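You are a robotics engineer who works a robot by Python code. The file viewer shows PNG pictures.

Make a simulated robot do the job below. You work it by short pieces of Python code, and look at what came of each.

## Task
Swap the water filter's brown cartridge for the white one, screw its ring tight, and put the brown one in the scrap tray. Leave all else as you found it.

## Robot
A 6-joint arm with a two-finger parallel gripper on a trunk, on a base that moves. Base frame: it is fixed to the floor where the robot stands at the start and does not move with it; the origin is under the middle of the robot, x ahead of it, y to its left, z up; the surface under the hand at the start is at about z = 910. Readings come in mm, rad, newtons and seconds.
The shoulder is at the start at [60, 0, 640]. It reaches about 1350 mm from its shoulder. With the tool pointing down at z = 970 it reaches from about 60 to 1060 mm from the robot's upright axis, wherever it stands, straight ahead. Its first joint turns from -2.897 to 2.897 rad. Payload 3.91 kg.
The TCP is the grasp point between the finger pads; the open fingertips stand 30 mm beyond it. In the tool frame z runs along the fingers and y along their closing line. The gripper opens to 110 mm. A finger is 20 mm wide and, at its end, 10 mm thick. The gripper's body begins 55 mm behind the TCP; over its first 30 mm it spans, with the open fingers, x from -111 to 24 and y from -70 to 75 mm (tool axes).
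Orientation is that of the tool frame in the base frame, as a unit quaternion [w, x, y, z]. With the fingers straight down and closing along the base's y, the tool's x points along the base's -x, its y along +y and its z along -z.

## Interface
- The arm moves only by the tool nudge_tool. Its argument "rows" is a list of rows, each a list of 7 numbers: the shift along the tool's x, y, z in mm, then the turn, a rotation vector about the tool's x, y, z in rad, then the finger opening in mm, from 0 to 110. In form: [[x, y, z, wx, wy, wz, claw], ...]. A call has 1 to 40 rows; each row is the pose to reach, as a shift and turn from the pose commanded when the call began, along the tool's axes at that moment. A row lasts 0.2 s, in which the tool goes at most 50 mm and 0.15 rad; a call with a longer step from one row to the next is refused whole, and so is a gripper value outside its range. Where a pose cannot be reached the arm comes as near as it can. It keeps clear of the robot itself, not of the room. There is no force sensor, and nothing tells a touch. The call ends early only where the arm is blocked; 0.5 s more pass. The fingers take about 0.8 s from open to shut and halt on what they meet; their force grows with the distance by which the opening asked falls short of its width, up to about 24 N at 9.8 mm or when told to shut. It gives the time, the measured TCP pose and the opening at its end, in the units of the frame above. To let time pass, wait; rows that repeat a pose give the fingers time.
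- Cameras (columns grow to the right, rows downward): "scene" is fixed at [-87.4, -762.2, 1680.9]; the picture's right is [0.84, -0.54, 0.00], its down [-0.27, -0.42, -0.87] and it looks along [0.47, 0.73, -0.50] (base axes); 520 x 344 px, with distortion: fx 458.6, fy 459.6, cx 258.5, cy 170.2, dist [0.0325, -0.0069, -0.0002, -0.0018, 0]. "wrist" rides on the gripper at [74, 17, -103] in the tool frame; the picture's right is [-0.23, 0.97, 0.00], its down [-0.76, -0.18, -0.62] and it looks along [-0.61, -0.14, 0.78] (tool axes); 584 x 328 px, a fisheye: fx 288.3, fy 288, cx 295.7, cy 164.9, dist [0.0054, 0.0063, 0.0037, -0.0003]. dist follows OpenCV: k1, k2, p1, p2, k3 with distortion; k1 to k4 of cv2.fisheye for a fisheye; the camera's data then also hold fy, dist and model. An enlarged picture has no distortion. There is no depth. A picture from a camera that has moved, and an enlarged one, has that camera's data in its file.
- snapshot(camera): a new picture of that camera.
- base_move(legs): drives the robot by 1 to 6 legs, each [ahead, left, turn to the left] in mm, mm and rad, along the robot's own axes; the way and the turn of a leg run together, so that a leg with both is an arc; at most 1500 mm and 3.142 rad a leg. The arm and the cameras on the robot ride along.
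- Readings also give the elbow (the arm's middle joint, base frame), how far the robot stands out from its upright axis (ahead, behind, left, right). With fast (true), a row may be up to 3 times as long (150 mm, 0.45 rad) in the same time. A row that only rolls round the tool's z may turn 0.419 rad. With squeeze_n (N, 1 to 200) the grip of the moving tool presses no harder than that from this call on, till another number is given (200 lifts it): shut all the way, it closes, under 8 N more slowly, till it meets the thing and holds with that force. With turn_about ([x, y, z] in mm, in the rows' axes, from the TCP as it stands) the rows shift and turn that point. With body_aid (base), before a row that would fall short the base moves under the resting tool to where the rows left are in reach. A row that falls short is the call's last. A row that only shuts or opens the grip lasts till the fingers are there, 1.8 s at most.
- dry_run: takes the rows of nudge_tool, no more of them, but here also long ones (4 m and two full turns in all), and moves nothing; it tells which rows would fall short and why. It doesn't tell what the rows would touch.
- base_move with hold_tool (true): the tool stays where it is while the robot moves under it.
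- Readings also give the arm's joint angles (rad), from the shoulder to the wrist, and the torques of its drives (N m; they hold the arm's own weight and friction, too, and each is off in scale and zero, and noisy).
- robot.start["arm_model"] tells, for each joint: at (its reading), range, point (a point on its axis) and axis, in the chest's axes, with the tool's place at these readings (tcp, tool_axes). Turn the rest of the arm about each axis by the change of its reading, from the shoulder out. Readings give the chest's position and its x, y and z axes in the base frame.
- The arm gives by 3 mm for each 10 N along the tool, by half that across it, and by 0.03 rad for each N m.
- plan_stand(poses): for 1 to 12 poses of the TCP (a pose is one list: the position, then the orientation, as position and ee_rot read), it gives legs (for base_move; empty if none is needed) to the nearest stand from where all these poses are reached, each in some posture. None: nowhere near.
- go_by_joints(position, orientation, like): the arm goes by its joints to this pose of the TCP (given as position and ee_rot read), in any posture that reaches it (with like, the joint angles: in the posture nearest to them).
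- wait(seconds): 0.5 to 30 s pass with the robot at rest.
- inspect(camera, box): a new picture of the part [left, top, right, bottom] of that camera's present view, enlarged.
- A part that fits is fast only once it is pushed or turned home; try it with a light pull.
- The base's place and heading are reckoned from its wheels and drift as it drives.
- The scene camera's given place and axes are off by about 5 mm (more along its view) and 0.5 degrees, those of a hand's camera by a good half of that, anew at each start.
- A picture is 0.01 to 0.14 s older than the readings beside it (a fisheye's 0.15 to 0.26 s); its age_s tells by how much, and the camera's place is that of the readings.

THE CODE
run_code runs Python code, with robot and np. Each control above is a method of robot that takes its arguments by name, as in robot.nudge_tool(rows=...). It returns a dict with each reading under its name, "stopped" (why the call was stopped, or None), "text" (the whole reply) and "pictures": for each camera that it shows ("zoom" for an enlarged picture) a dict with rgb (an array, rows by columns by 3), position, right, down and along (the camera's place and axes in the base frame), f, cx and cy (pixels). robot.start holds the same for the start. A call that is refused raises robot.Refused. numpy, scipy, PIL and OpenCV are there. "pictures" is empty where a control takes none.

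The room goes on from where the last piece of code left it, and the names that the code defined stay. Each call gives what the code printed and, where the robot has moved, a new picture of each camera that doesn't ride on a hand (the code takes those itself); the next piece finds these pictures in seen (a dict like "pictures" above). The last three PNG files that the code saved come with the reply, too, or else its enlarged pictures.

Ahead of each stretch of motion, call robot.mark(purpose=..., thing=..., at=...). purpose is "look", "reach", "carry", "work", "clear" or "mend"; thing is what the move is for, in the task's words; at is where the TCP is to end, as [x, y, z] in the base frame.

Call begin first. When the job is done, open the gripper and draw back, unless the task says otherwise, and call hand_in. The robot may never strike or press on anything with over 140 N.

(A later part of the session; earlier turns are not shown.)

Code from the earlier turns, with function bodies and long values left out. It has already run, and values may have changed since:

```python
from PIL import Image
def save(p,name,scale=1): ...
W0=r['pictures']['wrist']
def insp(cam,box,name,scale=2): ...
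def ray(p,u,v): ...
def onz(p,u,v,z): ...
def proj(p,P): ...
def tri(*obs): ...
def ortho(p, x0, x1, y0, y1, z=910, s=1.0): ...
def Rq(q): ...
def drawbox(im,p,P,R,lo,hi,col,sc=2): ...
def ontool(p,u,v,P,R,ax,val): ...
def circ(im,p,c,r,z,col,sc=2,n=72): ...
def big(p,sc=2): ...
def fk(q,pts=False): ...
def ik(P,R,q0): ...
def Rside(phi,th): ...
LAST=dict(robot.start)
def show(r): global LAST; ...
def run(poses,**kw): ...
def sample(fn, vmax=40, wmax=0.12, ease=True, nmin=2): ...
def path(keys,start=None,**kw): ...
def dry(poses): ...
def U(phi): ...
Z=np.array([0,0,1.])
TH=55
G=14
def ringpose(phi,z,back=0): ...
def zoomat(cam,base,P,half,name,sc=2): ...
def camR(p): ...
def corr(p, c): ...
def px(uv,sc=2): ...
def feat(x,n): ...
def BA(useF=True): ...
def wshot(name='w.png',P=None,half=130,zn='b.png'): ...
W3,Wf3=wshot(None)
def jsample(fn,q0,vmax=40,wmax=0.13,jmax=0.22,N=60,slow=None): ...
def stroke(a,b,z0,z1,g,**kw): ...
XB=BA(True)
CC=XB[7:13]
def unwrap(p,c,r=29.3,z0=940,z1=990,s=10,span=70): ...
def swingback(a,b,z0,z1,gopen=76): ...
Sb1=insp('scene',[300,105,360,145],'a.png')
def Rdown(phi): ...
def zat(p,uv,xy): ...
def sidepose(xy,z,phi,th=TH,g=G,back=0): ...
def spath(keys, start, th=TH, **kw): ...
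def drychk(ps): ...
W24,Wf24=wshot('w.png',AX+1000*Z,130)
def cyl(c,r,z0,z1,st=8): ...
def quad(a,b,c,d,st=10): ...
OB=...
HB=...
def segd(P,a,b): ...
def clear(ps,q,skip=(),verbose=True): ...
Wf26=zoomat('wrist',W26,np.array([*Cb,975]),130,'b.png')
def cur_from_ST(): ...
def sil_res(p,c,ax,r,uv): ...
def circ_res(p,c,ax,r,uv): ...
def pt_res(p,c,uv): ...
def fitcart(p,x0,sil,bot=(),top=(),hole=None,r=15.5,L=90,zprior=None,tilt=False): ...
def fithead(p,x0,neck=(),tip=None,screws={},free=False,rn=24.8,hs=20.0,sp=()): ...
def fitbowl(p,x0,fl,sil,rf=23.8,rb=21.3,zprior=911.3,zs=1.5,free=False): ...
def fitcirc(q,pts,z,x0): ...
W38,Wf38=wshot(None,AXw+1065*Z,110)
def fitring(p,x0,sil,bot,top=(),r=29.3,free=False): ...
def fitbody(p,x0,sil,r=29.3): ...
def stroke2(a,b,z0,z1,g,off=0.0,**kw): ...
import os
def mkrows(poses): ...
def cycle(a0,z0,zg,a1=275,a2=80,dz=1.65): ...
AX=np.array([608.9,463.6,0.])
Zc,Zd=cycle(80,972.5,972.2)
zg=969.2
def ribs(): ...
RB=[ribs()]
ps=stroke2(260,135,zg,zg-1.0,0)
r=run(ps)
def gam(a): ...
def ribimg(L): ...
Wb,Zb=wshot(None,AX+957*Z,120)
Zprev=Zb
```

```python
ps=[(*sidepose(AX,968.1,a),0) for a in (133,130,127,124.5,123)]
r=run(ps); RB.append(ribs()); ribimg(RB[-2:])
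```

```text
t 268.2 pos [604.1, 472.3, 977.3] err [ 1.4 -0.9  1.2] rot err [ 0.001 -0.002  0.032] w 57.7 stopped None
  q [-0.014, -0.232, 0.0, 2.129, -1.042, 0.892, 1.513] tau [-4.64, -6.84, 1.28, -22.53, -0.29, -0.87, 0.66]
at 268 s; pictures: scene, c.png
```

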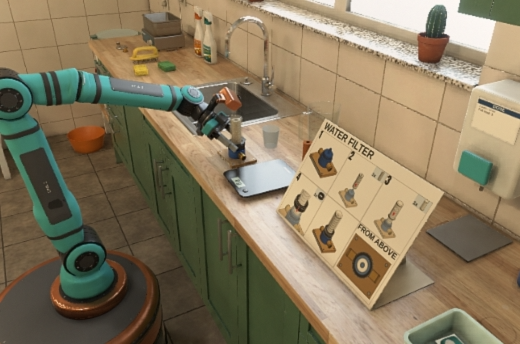

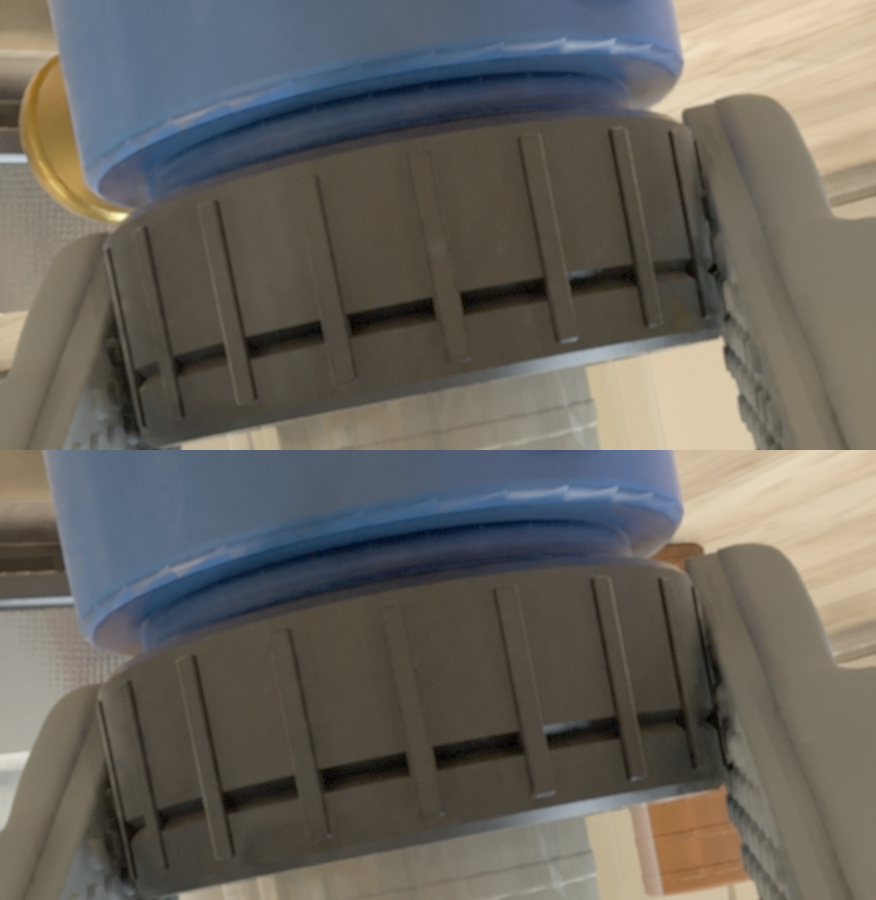

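```python
ps=[(*sidepose(AX,968.1,a),0) for a in (121,118,115.5,114)]
r=run(ps); RB.append(ribs()); ribimg(RB[-2:])
Wb,Zb=wshot(None,AX+957*Z,120)
Image.fromarray(np.hstack([unwrap(Zprev,AX),unwrap(Zb,AX),unwrap(Wf3,XB[:2])])).save('a.png'); os.remove('b.png')
```

```text
t 269.4 pos [604.7, 473.0, 976.7] err [ 0.5 -1.1  0.6] rot err [-0.005 -0.002  0.009] w 58.5 stopped None
  q [-0.051, -0.183, 0.0, 2.089, -1.052, 1.066, 1.646] tau [-7.3, -7.9, 1.61, -21.91, -0.42, -2.24, 0.51]
at 269 s; pictures: scene, c.png, a.png
```

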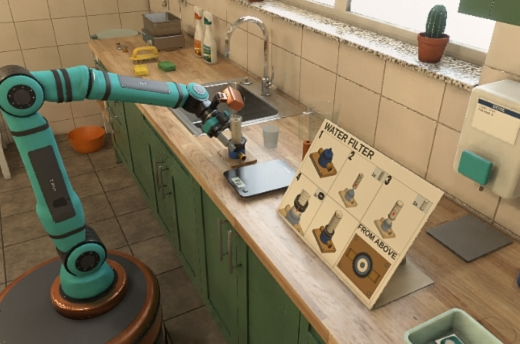

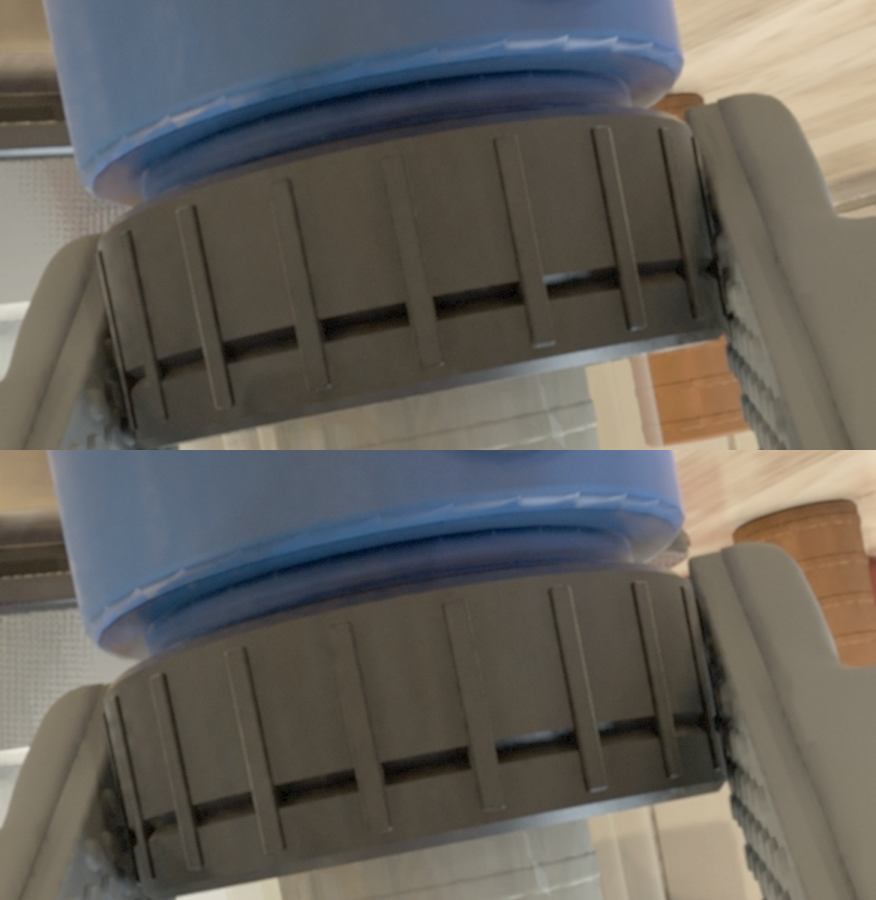

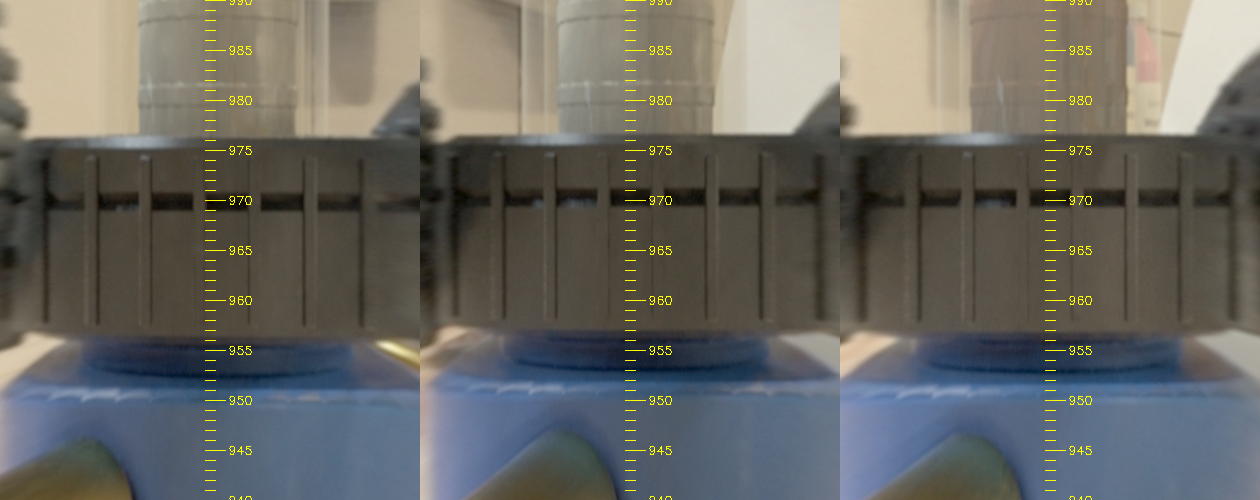

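```python
bb=fitcart(Wf38,[779,289,911],[(752,245),(785,420),(862,205),(888,370),(914,510)],bot=[(815,186)],hole=(863,540),zprior=911.3)
ims=[ortho(corr(W0,CC),720,900,50,270,z=940,s=2.0),ortho(corr(Wf38,CC),720,900,50,270,z=940,s=2.0),ortho(corr(W24,CC),720,900,50,270,z=940,s=2.0)]
Image.fromarray(np.hstack(ims)).save('a.png')
```

```text
fit [779.641 289.904 909.184  -0.004  -0.002] res [ 1.  -0.1  2.5 -1.3 -0.4 -0.8  0.1 -0.3  0.9 -1.4 -1.1 -0.6]
at 269 s; pictures: a.png
```

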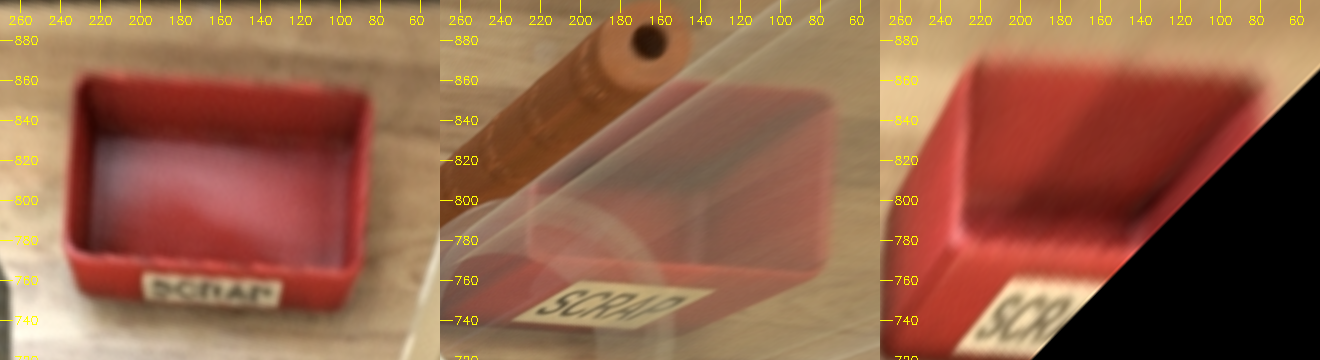

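```python
Hd,e=tri((Sb1,8/2,630/2),(corr(Wf26,CC),1060/2,280/2)); print('handle foot',Hd,e)
Hd2,e=tri((Sb1,60/2,135/2),(corr(Wf26,CC),1125/2,795/2)); print('handle top',Hd2,e)
JUGn=np.array([919,393,0.])
OB['jug']=np.vstack([cyl(JUGn,56,911,1062),cyl(Hd[:2]+np.array([-1,-5]),14,925,1050),cyl((Hd[:2]+JUGn[:2])/2,14,1020,1052)])
OB['tray']=np.vstack([quad((a[0],a[1],911),(b[0],b[1],911),(b[0],b[1],941),(a[0],a[1],941),4) for a,b in(((766,83),(777,223)),((777,223),(860,217)),((860,217),(850,77)),((850,77),(766,83)))])
OB['scale']=quad((500,188,930),(510,374,930),(728,360,930),(714,180,930))
OB['bowl']=cyl(AX,22,967,1067); OB['ring']=cyl(AX,30,957,976); OB['brown']=cyl((779.5,289.5),16,911,1001); OB['glass']=cyl((764,483),34,911,982)
Cn=np.array([779.5,289.3])
for phi in (170,180,190,200):
  for th in (55,65):
    b,Q=clear([(*sidepose(Cn,972,phi,th),54)],[0.5,0.1,0,1.8,0.9,0.7,-1.2],skip=('brown',),verbose=False); print('pick',phi,th,Q[0].round(2),{k:v for k,v in b.items() if v[0]<70})
for phi in (265.5,275,283):
  for th in (-35,-25,-15):
    g0=np.array([814,147])-12*U(phi)[:2]
    b,Q=clear([(*sidepose(g0,935,phi,th),42)],[0.5,0.4,0,1.3,-0.4,1.5,-1.2],skip=('brown',),verbose=False); print('lay',phi,th,Q[0].round(2),{k:v for k,v in b.items() if v[0]<70})
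```

```text
handle foot [860.002 426.922 927.01 ] [np.float64(0.8296680560457339), np.float64(0.8296680560460057)]
handle top [ 854.757  414.614 1046.739] [np.float64(2.2780162423511707), np.float64(2.278016242350933)]
pick 170 55 [ 0.48  0.05  0.    1.84  0.71  0.4  -0.85] {'scale': (27, 'hand3', 0), 'tray': (25, 'hand6', 0), 'bowl': (57, 'wjoint', 0), 'white': (66, 'wjoint', 0)}
pick 170 65 [ 0.49  0.04  0.    1.92  1.35  0.3  -1.48] {'scale': (4, 'hand3', 0), 'tray': (26, 'hand6', 0), 'bowl': (52, 'wjoint', 0), 'white': (58, 'wjoint', 0)}
pick 180 55 [ 0.52  0.07  0.    1.82  0.91  0.55 -1.16] {'scale': (28, 'hand3', 0), 'tray': (26, 'hand6', 0)}
pick 180 65 [ 0.54  0.06  0.    1.9   1.36  0.51 -1.59] {'scale': (3, 'hand3', 0), 'tray': (27, 'hand6', 0)}
pick 190 55 [ 0.56  0.1   0.    1.78  1.    0.72 -1.35] {'scale': (27, 'hand3', 0), 'tray': (28, 'hand6', 0)}
pick 190 65 [ 0.58  0.1   0.    1.85  1.34  0.7  -1.66] {'scale': (4, 'hand3', 0), 'tray': (29, 'hand6', 0)}
pick 200 55 [ 0.59  0.14  0.    1.74  1.03  0.9  -1.48] {'board': (53, 'wjoint', 0), 'scale': (27, 'hand3', 0), 'tray': (31, 'hand6', 0)}
pick 200 65 [ 0.62  0.14  0.    1.8   1.3   0.9  -1.71] {'board': (45, 'wjoint', 0), 'scale': (3, 'hand3', 0), 'tray': (32, 'hand6', 0)}
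lay 265.5 -35 [ 0.39  0.41  0.    1.33 -0.61  1.24 -1.74] {'jug': (10, 'hand2', 0), 'scale': (55, 'hand0', 0), 'tray': (2, 'hand6', 0), 'bowl': (58, 'fore', 0)}
lay 265.5 -25 [ 0.43  0.43  0.    1.27 -0.42  1.3  -1.85] {'jug': (23, 'hand2', 0), 'scale': (63, 'hand5', 0), 'tray': (2, 'hand6', 0)}
lay 265.5 -15 [ 0.47  0.45  0.    1.21 -0.25  1.38 -1.93] {'jug': (44, 'hand2', 0), 'scale': (63, 'hand5', 0), 'tray': (2, 'hand6', 0)}
lay 275 -35 [ 0.4   0.37  0.    1.39 -0.59  1.13 -1.88] {'jug': (35, 'hand2', 0), 'scale': (41, 'hand2', 0), 'tray': (0, 'hand5', 0), 'bowl': (62, 'fore', 0)}
lay 275 -25 [ 0.44  0.4   0.    1.31 -0.4   1.22 -2.01] {'jug': (42, 'hand2', 0), 'scale': (58, 'hand2', 0), 'tray': (0, 'hand5', 0)}
lay 275 -15 [ 0.47  0.43  0.    1.24 -0.23  1.33 -2.1 ] {'jug': (56, 'hand2', 0), 'scale': (61, 'hand5', 0), 'tray': (1, 'hand5', 0)}
lay 283 -35 [ 0.41  0.35  0.    1.43 -0.56  1.04 -2.01] {'jug': (62, 'hand2', 0), 'scale': (25, 'hand2', 0), 'tray': (0, 'hand5', 0), 'bowl': (67, 'fore', 0)}
lay 283 -25 [ 0.45  0.38  0.    1.35 -0.37  1.15 -2.15] {'jug': (65, 'hand2', 0), 'scale': (48, 'hand2', 0), 'tray': (0, 'hand5', 0)}
lay 283 -15 [ 0.48  0.42  0.    1.26 -0.21  1.29 -2.25] {'scale': (60, 'hand5', 0), 'tray': (0, 'hand5', 0)}
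at 269 s; pictures: none, as the robot has not moved
```

```python
def clear(ps,q,skip=(),verbose=True,held=None):
    best={}; Q=[]
    for i,(P,R,g) in enumerate(ps):
        q=ik(P,R,q); Q.append(q); o=fk(q,True)[2]; w=max(g,31)/2
        fing=[((-10,w,2),(10,w+10,30)),((-10,-w-10,2),(10,-w,30)),((-10,w,-55),(10,w+16,2)),((-10,-w-16,-55),(10,-w,2))]
        for n,pts in OB.items():
            if n in skip: continue
            L=(pts-P)@R; ds={}
            for j,(lo,hi) in enumerate(HB+fing): ds['hand%d'%j]=np.linalg.norm(np.maximum(np.maximum(np.array(lo)-L,L-np.array(hi)),0),axis=1).min()
            if held is not None: ds['held']=segd(L,*held).min()-16
            ds['wrist']=segd(pts,P-125*R[:,2],o[5]).min()-45; ds['wjoint']=np.linalg.norm(pts-o[5],axis=1).min()-68
            ds['fore']=segd(pts,o[4],o[5]).min()-52; ds['elb']=segd(pts,o[3],o[4]).min()-80
            k=min(ds,key=ds.get)
            if n not in best or ds[k]<best[n][0]: best[n]=(round(float(ds[k])),k,i)
    Q=np.array(Q)
    if verbose: print({k:v for k,v in best.items() if v[0]<70},'| q min',Q.min(0).round(2),'max',Q.max(0).round(2))
    return best,Q
CUR=(*AX[:2],968.1,114,80)
ps1=[(*sidepose(AX,968.1,114),80)]+spath([(*(AX+22*U(114))[:2],1000,114,82),(*(AX+32*U(114))[:2],1060,118,80)],CUR,vmax=32)[:-1]
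clear(ps1,LAST['joint angles']); drychk(ps1)
robot.mark(purpose='clear',thing='ring',at=list(ps1[-1][0]))
r=run(ps1); CUR=cur_from_ST()
W50,Wf50=wshot(None,AX+1000*Z,120)
pre=Cn+52*U(185)[:2]
ps=spath([(612,465,1112,135,72),(690,345,1100,172,62,58),(*pre,1010,185,58,60)],CUR,vmax=38,jmax=0.26)
clear(ps,LAST['joint angles']); drychk(ps)
print(np.array([p+G*R[:,2] for p,R,g in ps]).round())
```

```text
{'glass': (69, 'hand5', 0), 'scale': (67, 'hand6', 0), 'head': (9, 'hand6', 0), 'bowl': (12, 'hand1', 0), 'ring': (10, 'hand6', 0), 'white': (18, 'hand1', 0)} | q min [-0.11 -0.24  0.    1.98 -1.05  1.08  1.5 ] max [-0.06 -0.18  0.    2.09 -0.98  1.17  1.65]
6 rows; every row is in reach
t 272.2 pos [592.0, 502.0, 1060.4] err [ 1.3 -0.9 -0.3] rot err [-0.005  0.003 -0.004] w 80.7 stopped None
  q [-0.108, -0.237, 0.0, 1.977, -0.979, 1.169, 1.494] tau [-0.57, -6.83, 1.1, -22.93, -1.22, -0.55, 0.18]
{'scale': (53, 'hand3', 14), 'tray': (68, 'hand6', 14), 'bowl': (14, 'hand6', 1), 'white': (22, 'hand6', 0), 'brown': (30, 'hand5', 14)} | q min [-0.1  -0.3   0.    1.83 -0.97  0.5  -1.39] max [ 0.61 -0.    0.    1.97  1.09  1.13  1.44]
15 rows; every row is in reach
[[ 597.  490. 1064.]
 [ 602.  482. 1089.]
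 [ 609.  470. 1110.]
 [ 619.  454. 1112.]
 [ 631.  435. 1111.]
 [ 643.  417. 1110.]
 [ 653.  402. 1108.]
 [ 663.  387. 1107.]
 [ 672.  372. 1105.]
 [ 683.  356. 1102.]
 [ 696.  336. 1096.]
 [ 709.  315. 1074.]
 [ 719.  298. 1043.]
 [ 725.  289. 1020.]
 [ 728.  285. 1010.]]
at 272 s; pictures: scene, b.png
```

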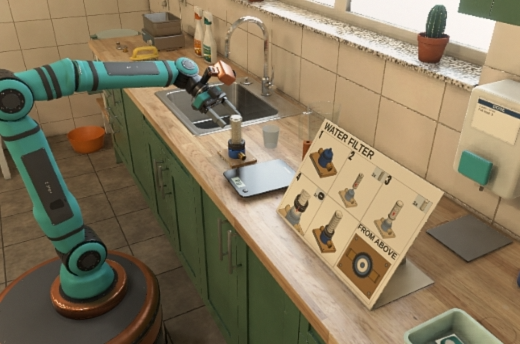

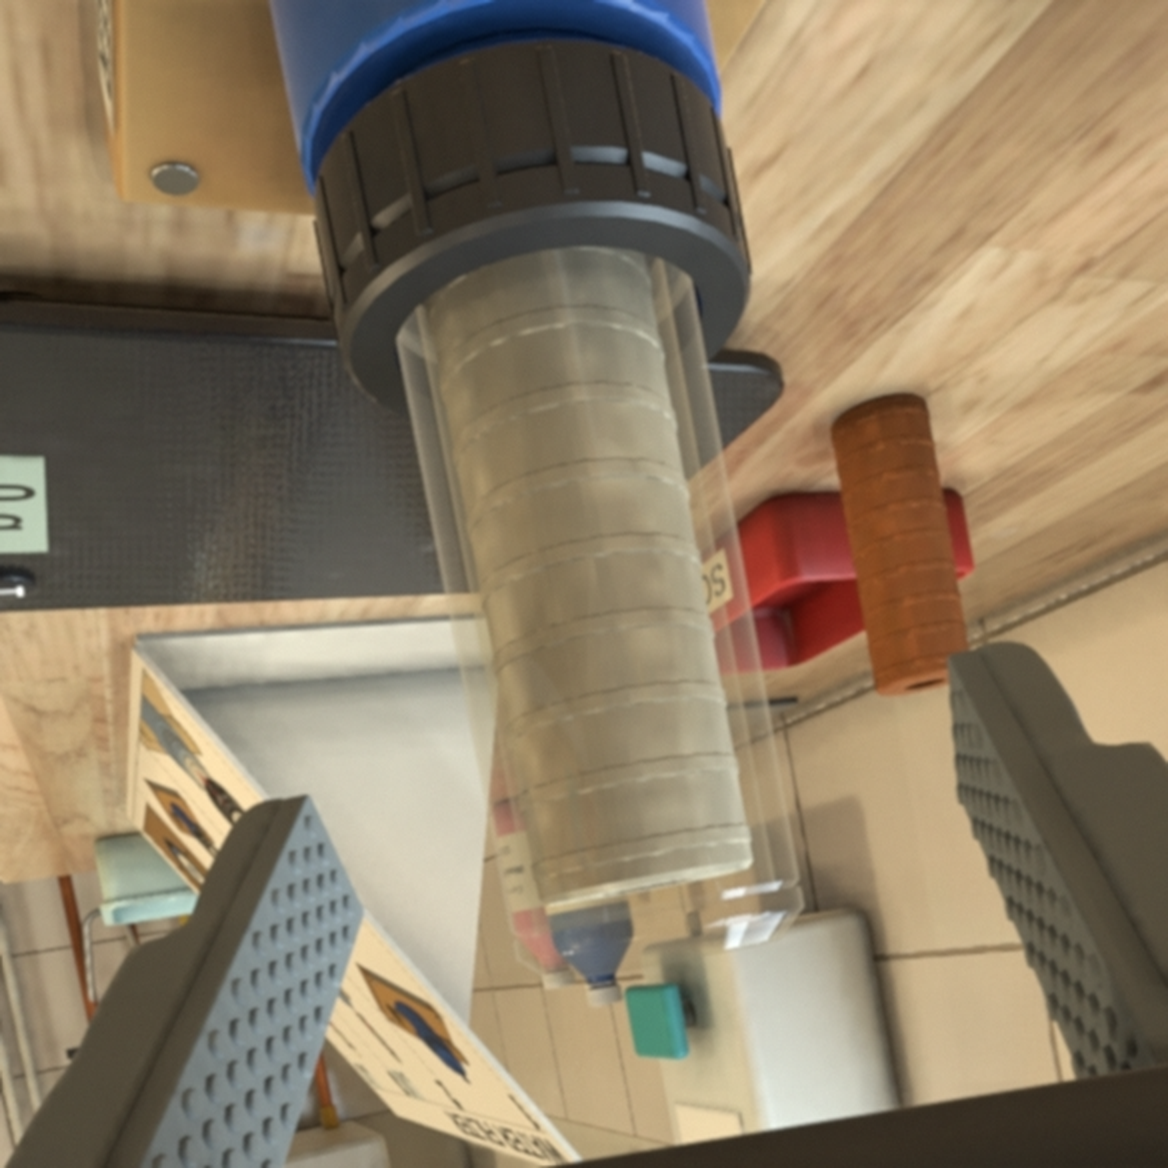

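```python
robot.mark(purpose='reach',thing='brown cartridge',at=list(sidepose(Cn,975,185,60,18)[0]))
r=run(ps); CUR=(*pre,1010,185,58,60)
W51,Wf51=wshot('w.png',np.array([*Cn,955]),120)
```

```text
t 276.4 pos [716.5, 284.1, 1021.8] err [0.9 0.4 4.8] rot err [ 0.001  0.004 -0.001] w 58.1 stopped None
  q [0.609, -0.005, 0.0, 1.854, 1.08, 0.688, -1.368] tau [-1.18, -16.72, 0.97, -23.34, 0.6, -0.6, 0.25]
at 276 s; pictures: scene, w.png, b.png
```

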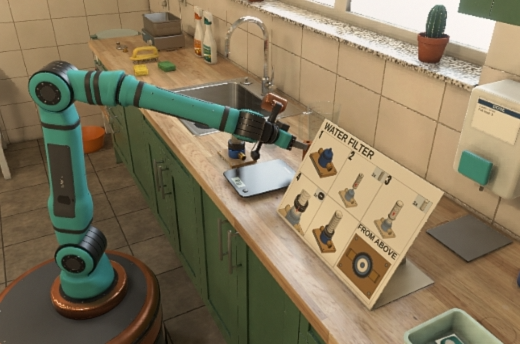

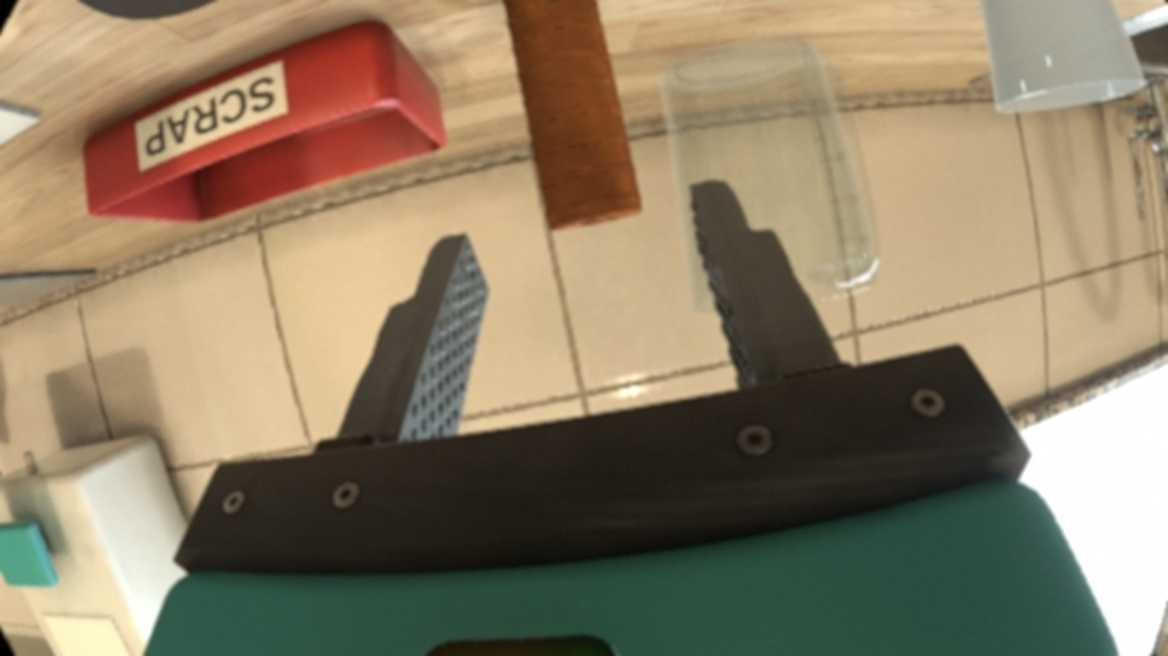

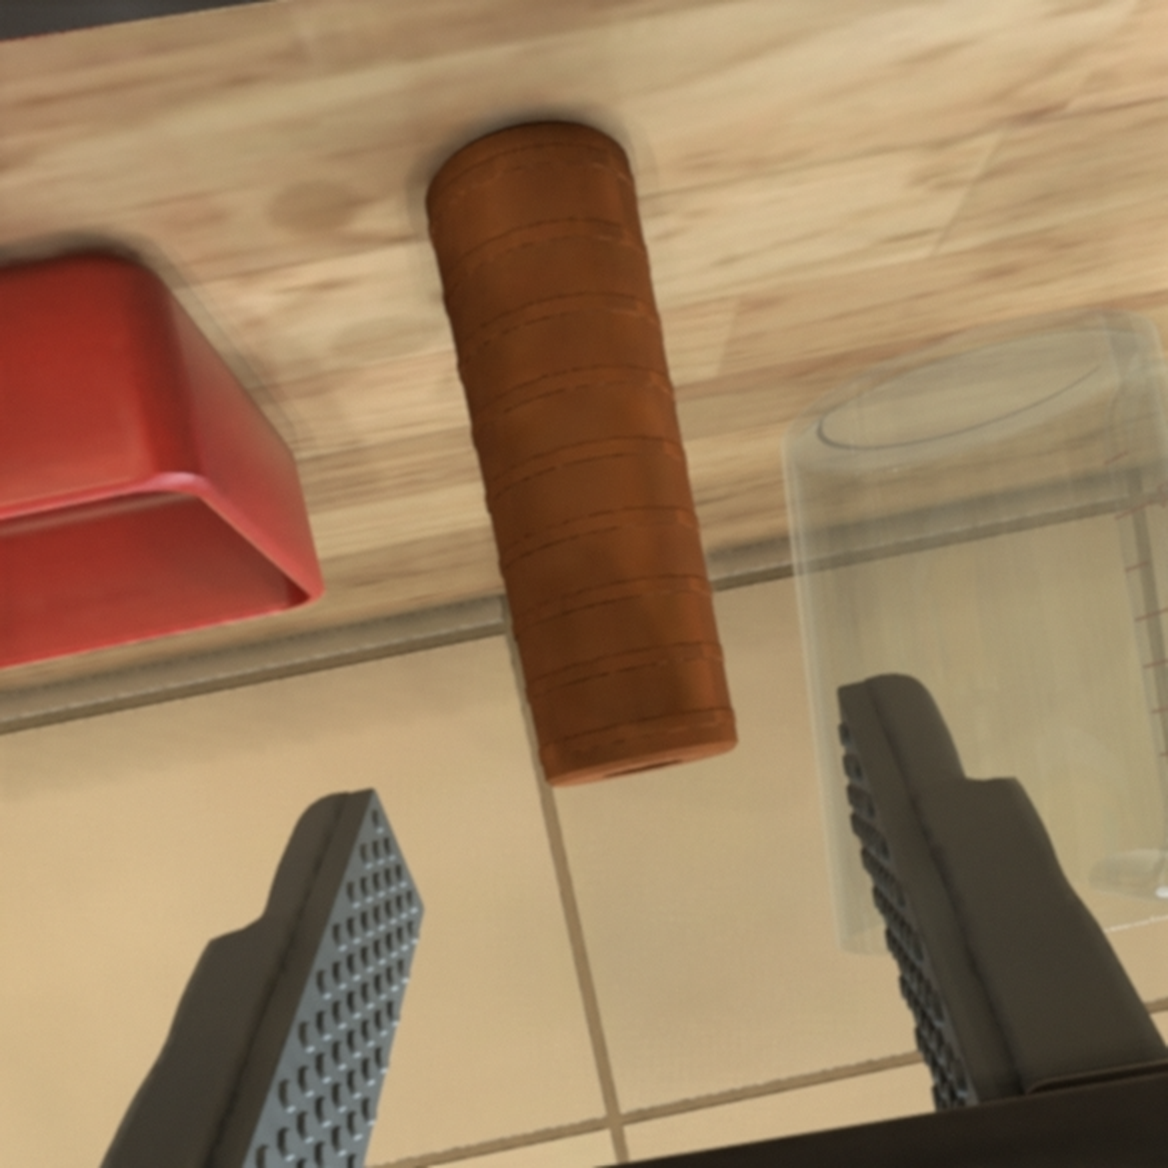

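```python
bb=fitcart(Wf51,[779,289,911],[(427,205),(485,480),(540,755),(630,175),(688,470),(736,730)],bot=[(545,121)],hole=(641,768),zprior=911.3)
G=18
def sidepose(xy,z,phi,th=TH,g=None,back=0):
    R=Rside(phi,th); return np.array([xy[0],xy[1],z],float)-((G if g is None else g)+back)*R[:,2],R
CUR=cur_from_ST(); Cg=bb[:2]-np.array([0.7,0.2])
ps=spath([(*(Cg+20*U(185)[:2]),985,185,54,60),(*Cg,975,185,52,60)],CUR,vmax=22)
clear(ps,LAST['joint angles']); drychk(ps); ps+=[(ps[-1][0],ps[-1][1],0)]
r=run(ps); CUR=(*Cg,975,185,0,60); assert 27<r['gripper_width']<34
W52,Wf52=wshot(None,np.array([*Cg,950]),130)
axl=Rside(185,60).T@Z; HELD=(np.array([0,0,18])-49*axl,np.array([0,0,18])+11*axl)
GT=np.array([814,156.])
ps=spath([(781,285,1005,186,0,58),(795,235,1045,225,0,25),(811,172,1012,268,0,-20),(*GT,972,271,0,-28)],CUR,vmax=34,jmax=0.25)
clear(ps,LAST['joint angles'],skip=('brown',),held=HELD); drychk(ps)
print(np.array([np.r_[p+G*R[:,2],p+R@(np.array([0,0,18])-65*axl)] for p,R,g in ps]).round())
```

```text
fit [781.076 289.17  909.788  -0.001  -0.001] res [ 0.4 -0.1  1.4 -0.1  1.7  1.3 -0.9  0.1  1.1  0.9 -1.  -0.3 -0.4]
{'scale': (20, 'hand3', 4), 'tray': (37, 'hand6', 4), 'brown': (9, 'hand5', 4)} | q min [ 0.56  0.01  0.    1.84  1.1   0.62 -1.43] max [ 0.6   0.08  0.    1.86  1.14  0.68 -1.39]
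5 rows; every row is in reach
t 278.6 pos [765.7, 286.0, 987.1] err [ 0.9 -1.6  3.1] rot err [-0.001  0.003 -0.002] w 30.5 stopped None
  q [0.56, 0.072, 0.0, 1.833, 1.134, 0.621, -1.419] tau [-0.09, -19.13, 1.26, -22.79, 0.49, -0.41, 0.18]
{'board': (18, 'wjoint', 6), 'jug': (33, 'hand2', 19), 'scale': (33, 'hand3', 0), 'tray': (23, 'hand6', 19)} | q min [ 0.42  0.07  0.    0.99 -0.46  0.63 -1.97] max [ 0.59  0.46  0.    1.82  1.1   1.7  -1.2 ]
20 rows; every row is in reach
[[ 781.  288.  986.  780.  288.  921.]
 [ 781.  283. 1009.  778.  283.  944.]
 [ 783.  275. 1022.  775.  273.  958.]
 [ 785.  268. 1030.  772.  264.  967.]
 [ 787.  261. 1035.  770.  254.  973.]
 [ 789.  255. 1039.  769.  243.  979.]
 [ 791.  248. 1042.  768.  232.  984.]
 [ 793.  241. 1044.  768.  220.  988.]
 [ 795.  234. 1045.  769.  208.  992.]
 [ 797.  228. 1044.  770.  195.  995.]
 [ 799.  221. 1043.  773.  183.  997.]
 [ 801.  215. 1041.  777.  171.  999.]
 [ 802.  208. 1038.  781.  159. 1001.]
 [ 804.  201. 1035.  786.  148. 1003.]
 [ 806.  194. 1031.  792.  137. 1003.]
 [ 808.  187. 1025.  799.  126. 1004.]
 [ 810.  178. 1018.  805.  115. 1002.]
 [ 812.  167. 1003.  811.  102.  995.]
 [ 813.  159.  981.  814.   94.  977.]
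 [ 814.  156.  972.  815.   91.  970.]]
at 279 s; pictures: scene, b.png
```

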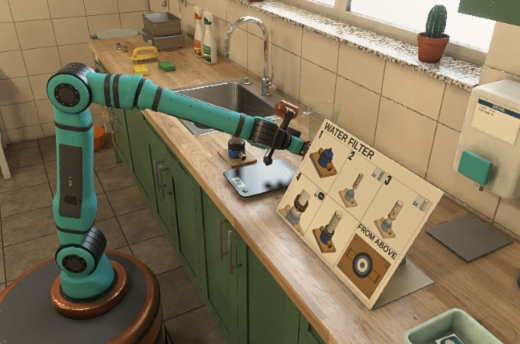

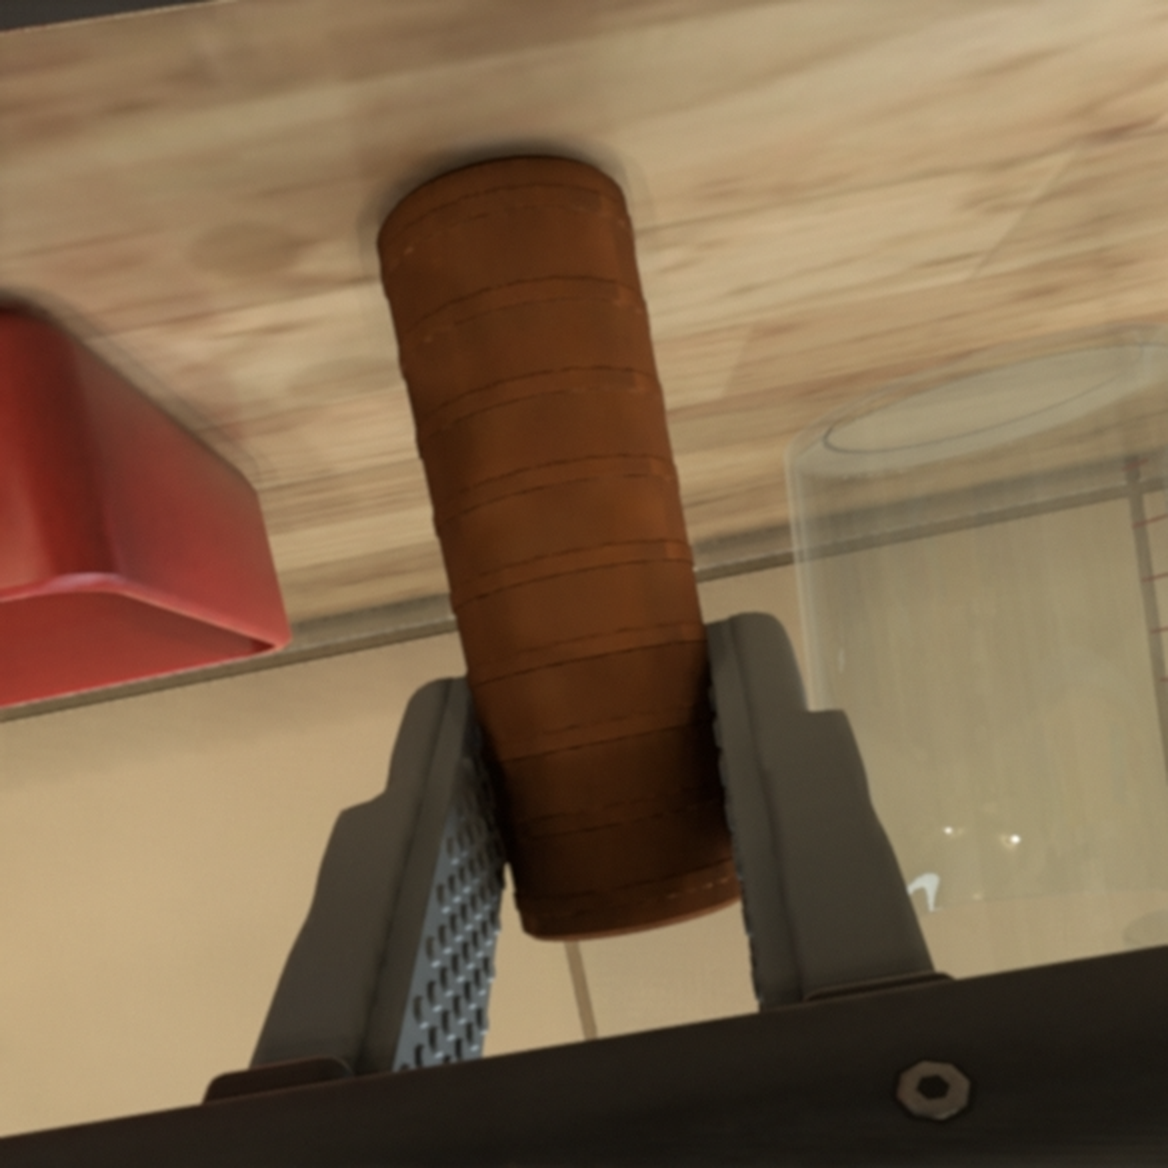

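```python
GT=np.array([814,160.])
ps=spath([(781,289,1003,185,0,57),(797,258,1048,205,0,20),(811,182,1015,262,0,-20),(*GT,972,271,0,-28)],CUR,vmax=34,jmax=0.25)
b,Q=clear(ps,LAST['joint angles'],skip=('brown',),held=HELD); drychk(ps)
assert min(v[0] for v in b.values())>20
robot.mark(purpose='carry',thing='brown cartridge',at=list(sidepose(GT,931,271,-28)[0]))
r=run(ps); CUR=(*GT,972,271,0,-28)
W53,Wf53=wshot('w.png',np.array([814,150,935]),130)
```

```text
{'jug': (31, 'hand2', 19), 'scale': (34, 'hand3', 0), 'tray': (23, 'hand5', 19)} | q min [ 0.42  0.07  0.    1.01 -0.46  0.63 -1.93] max [ 0.55  0.46  0.    1.81  1.08  1.69 -0.93]
20 rows; every row is in reach
t 283.0 pos [816.7, 165.6, 990.3] err [ 2.8 -2.8  2.4] rot err [ 0.002 -0.001 -0.004] w 30.5 stopped None
  q [0.421, 0.398, 0.0, 1.243, -0.452, 1.299, -1.939] tau [-0.72, -31.82, 1.16, -22.9, -0.85, -0.4, 0.12]
at 283 s; pictures: scene, w.png, b.png
```

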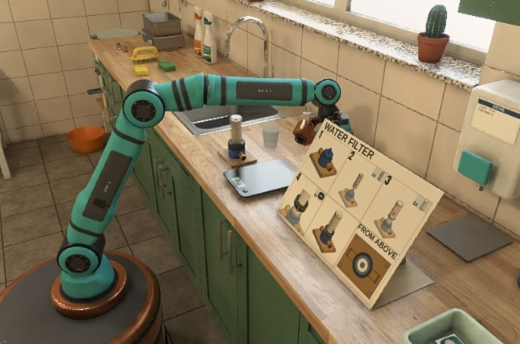

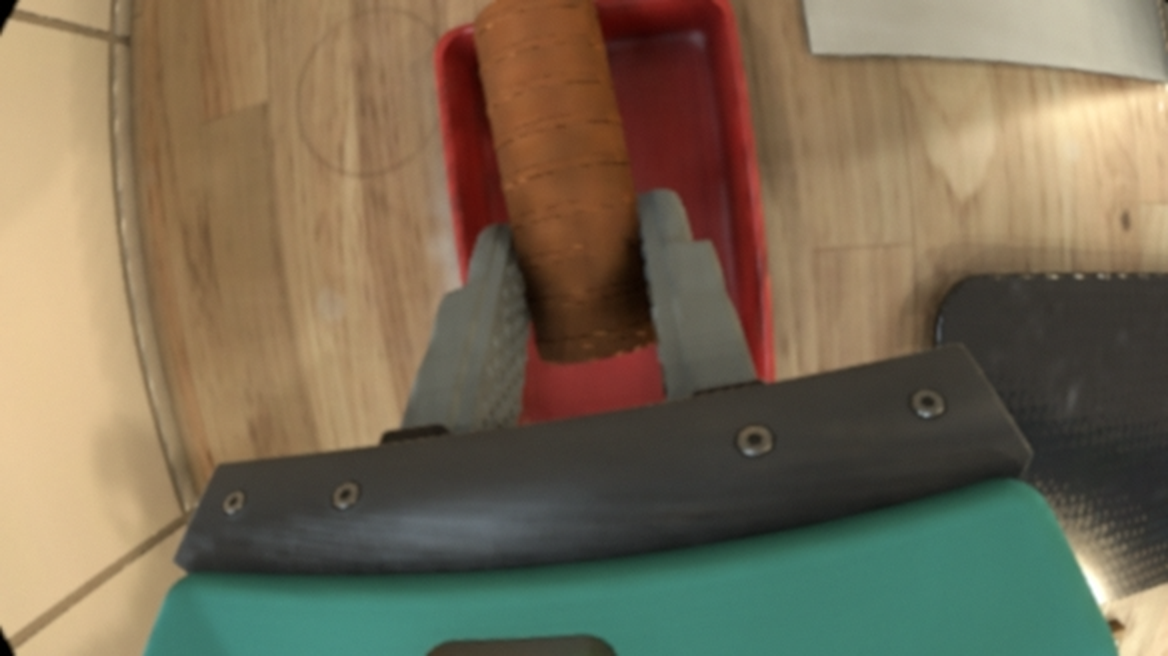

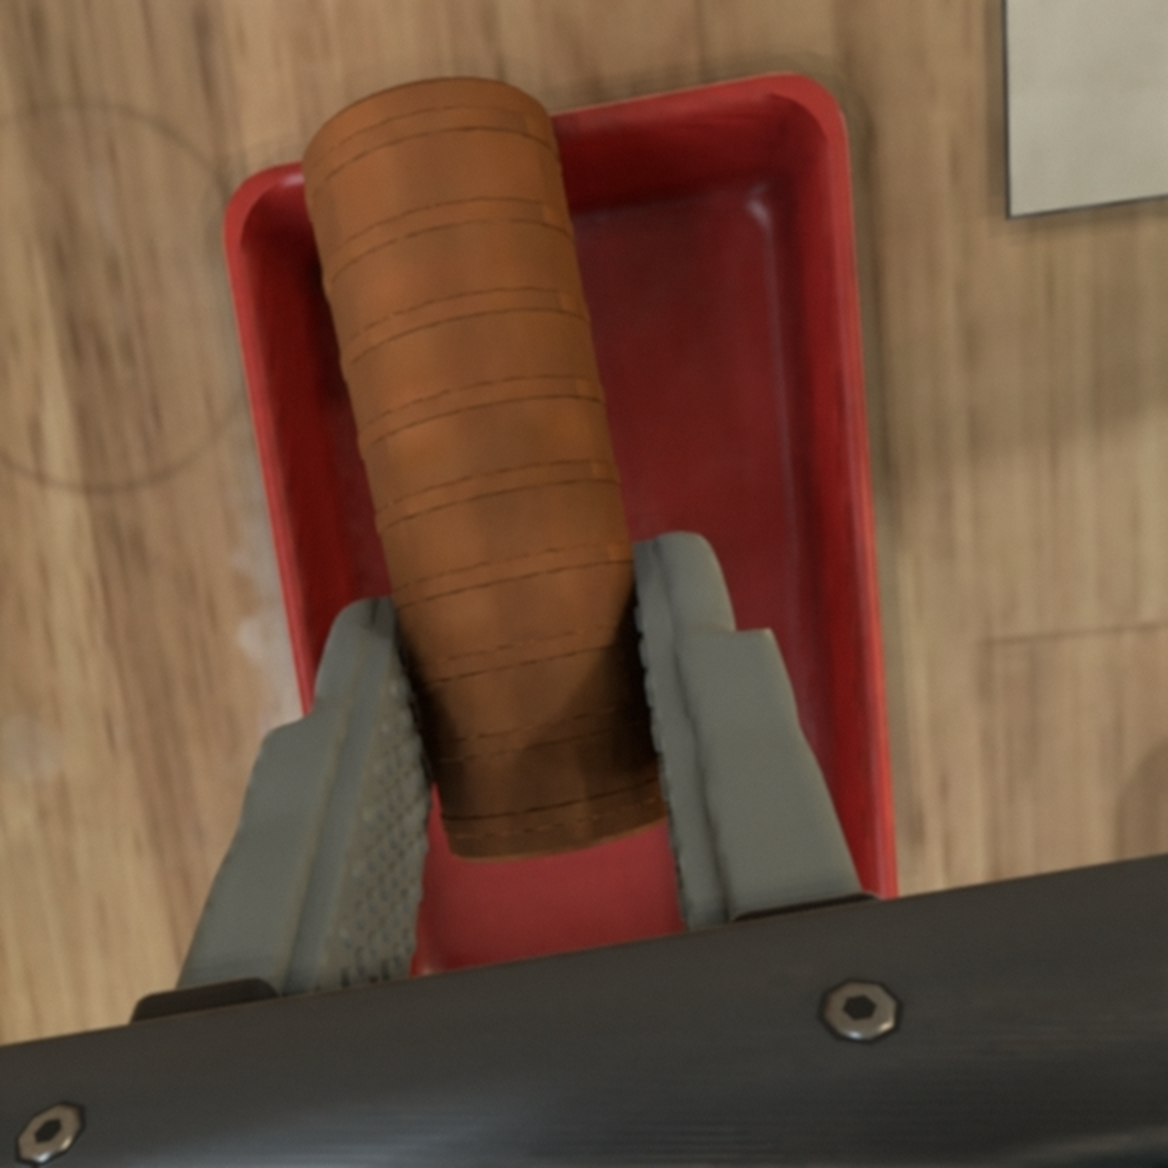

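```python
q=corr(Wf53,CC)
for n,u,z in(('rim inner far-left',(248,235),940),('rim inner end',(650,120),940),('rim inner right',(835,180),940),('rim inner right2',(882,850),940),('rim inner left2',(305,640),940),('floor end',(660,205),915),('floor right',(775,300),915)):
    print(n,onz(q,*px(u),z).round(1))
P=np.array(LAST['position']); R=Rq(LAST['ee_rot'])
print('grip',P+18*R[:,2],'bottom end',P+R@(np.array([0,0,18])-67.5*axl),'top end',P+R@(np.array([0,0,18])+22.5*axl))
print(proj(q,P+R@(np.array([0,0,18])-67.5*axl))*2)
```

```text
rim inner far-left [852.1  83.3 940. ]
rim inner end [787.8  81.4 940. ]
rim inner right [762.5  95.5 940. ]
rim inner right2 [769. 198. 940.]
rim inner left2 [857.7 146.5 940. ]
floor end [786.9  85.2 915. ]
floor right [770.  104.6 915. ]
grip [816.829 157.179 974.392] bottom end [817.734  89.731 971.914] top end [816.528 179.662 975.218]
[[421.959 141.493]]
at 283 s; pictures: none, as the robot has not moved
```

```python
GT2=np.array([811.5,165.])
ps=[(*sidepose(GT+(GT2-GT)*min(1,k),z,269,-28.5),0) for k,z in ((.4,967),(.8,958),(1,948),(1,940),(1,934),(1,930.5))]
clear(ps,LAST['joint angles'],skip=('brown',),held=HELD); drychk(ps)
r=run(ps); CUR=(*GT2,930.5,269,0,-28.5)
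W54,Wf54=wshot(None,np.array([812,150,930]),130)
```

```text
{'jug': (21, 'hand2', 2), 'scale': (57, 'hand0', 5), 'tray': (6, 'hand7', 5)} | q min [ 0.41  0.4   0.    1.26 -0.48  1.24 -1.89] max [ 0.41  0.4   0.    1.33 -0.47  1.3  -1.85]
6 rows; every row is in reach
t 284.6 pos [812.0, 172.3, 948.5] err [ 0.4 -1.3  2.2] rot err [-0.002 -0.003  0.001] w 30.5 stopped None
  q [0.414, 0.393, 0.0, 1.332, -0.483, 1.237, -1.859] tau [-0.77, -31.78, 0.63, -22.69, -0.54, -0.46, -0.03]
at 285 s; pictures: scene, b.png
```

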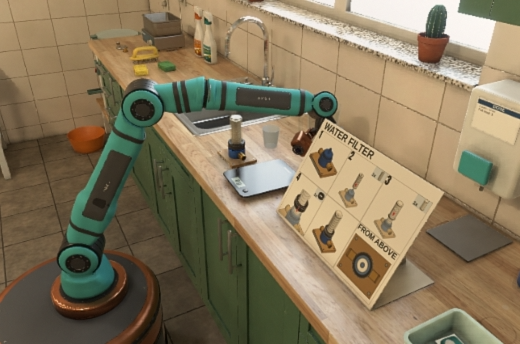

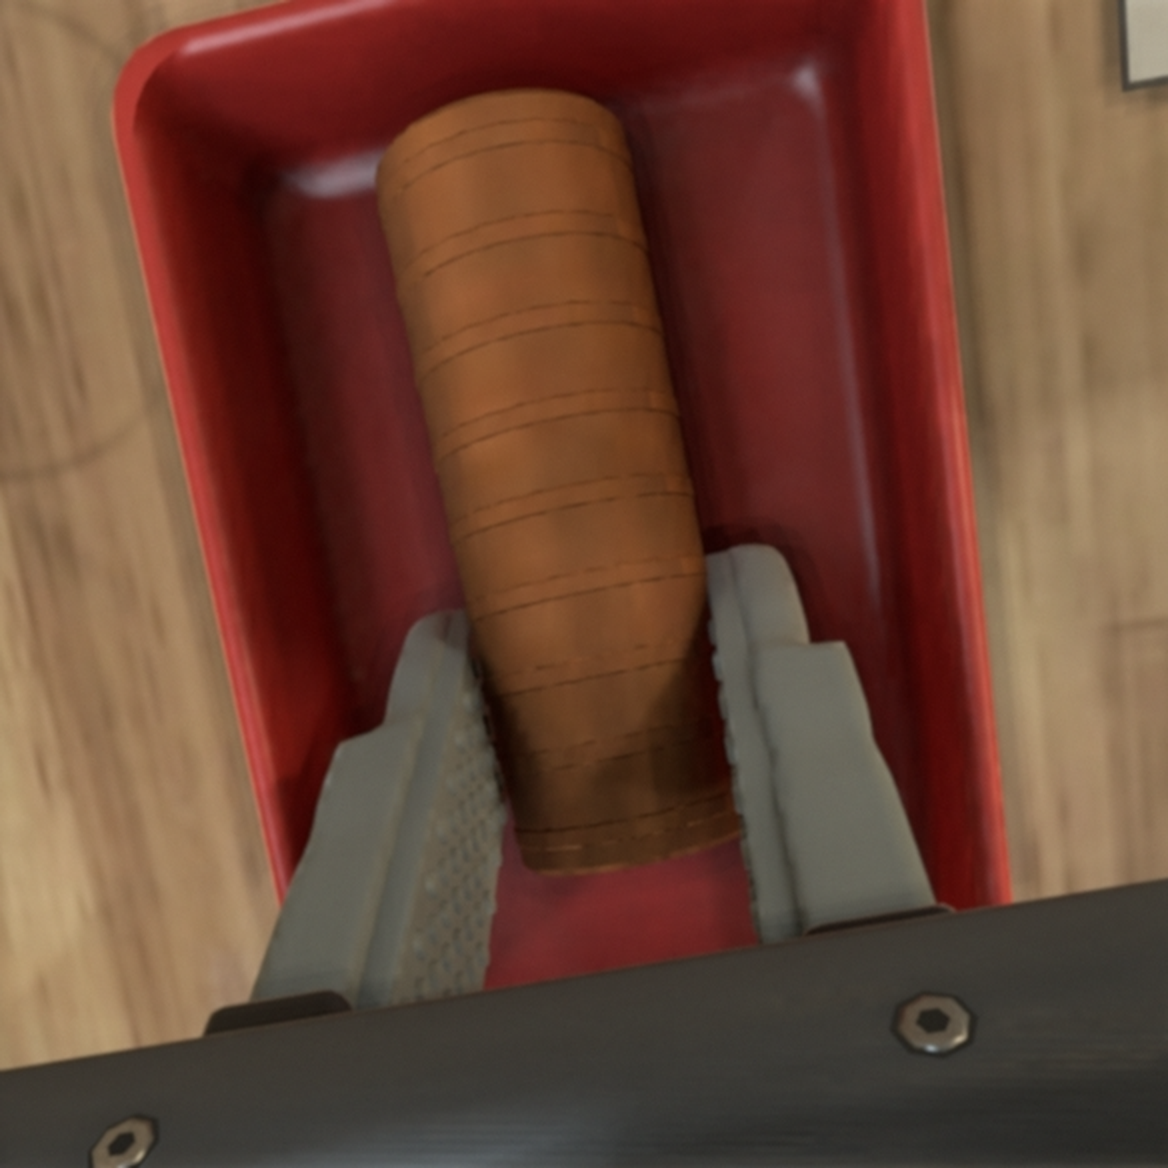

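```python
ps=[(*sidepose(GT2,929.2,269,-28.5),28),(*sidepose(GT2,929.2,269,-28.5),43)]
ps+=spath([(811,163,975,269,44,-26),(806,170,1040,268,70,-18),(795,190,1110,266,100,-12)],(*GT2,929.2,269,43,-28.5),vmax=32)
clear(ps,LAST['joint angles'],skip=('brown',)); drychk(ps)
robot.mark(purpose='clear',thing='brown cartridge',at=list(ps[-1][0]))
r=run(ps)
W55,Wf55=wshot('w.png',np.array([812,150,930]),90)
Zs55=insp('scene',[200,108,290,172],'c.png')
```

```text
{'jug': (21, 'hand2', 0), 'scale': (56, 'hand0', 1), 'tray': (1, 'hand7', 1)} | q min [ 0.41  0.4   0.    0.87 -0.48  1.24 -2.01] max [ 0.46  0.46  0.    1.33 -0.2   1.73 -1.85]
10 rows; every row is in reach
t 287.1 pos [796.9, 193.0, 1129.5] err [ 1.6 -0.7  1.9] rot err [-0.004  0.     0.002] w 99.7 stopped None
  q [0.457, 0.452, 0.0, 0.866, -0.197, 1.731, -2.012] tau [-1.25, -32.7, 1.06, -21.68, -0.39, -0.45, 0.18]
at 287 s; pictures: scene, w.png, b.png, c.png
```

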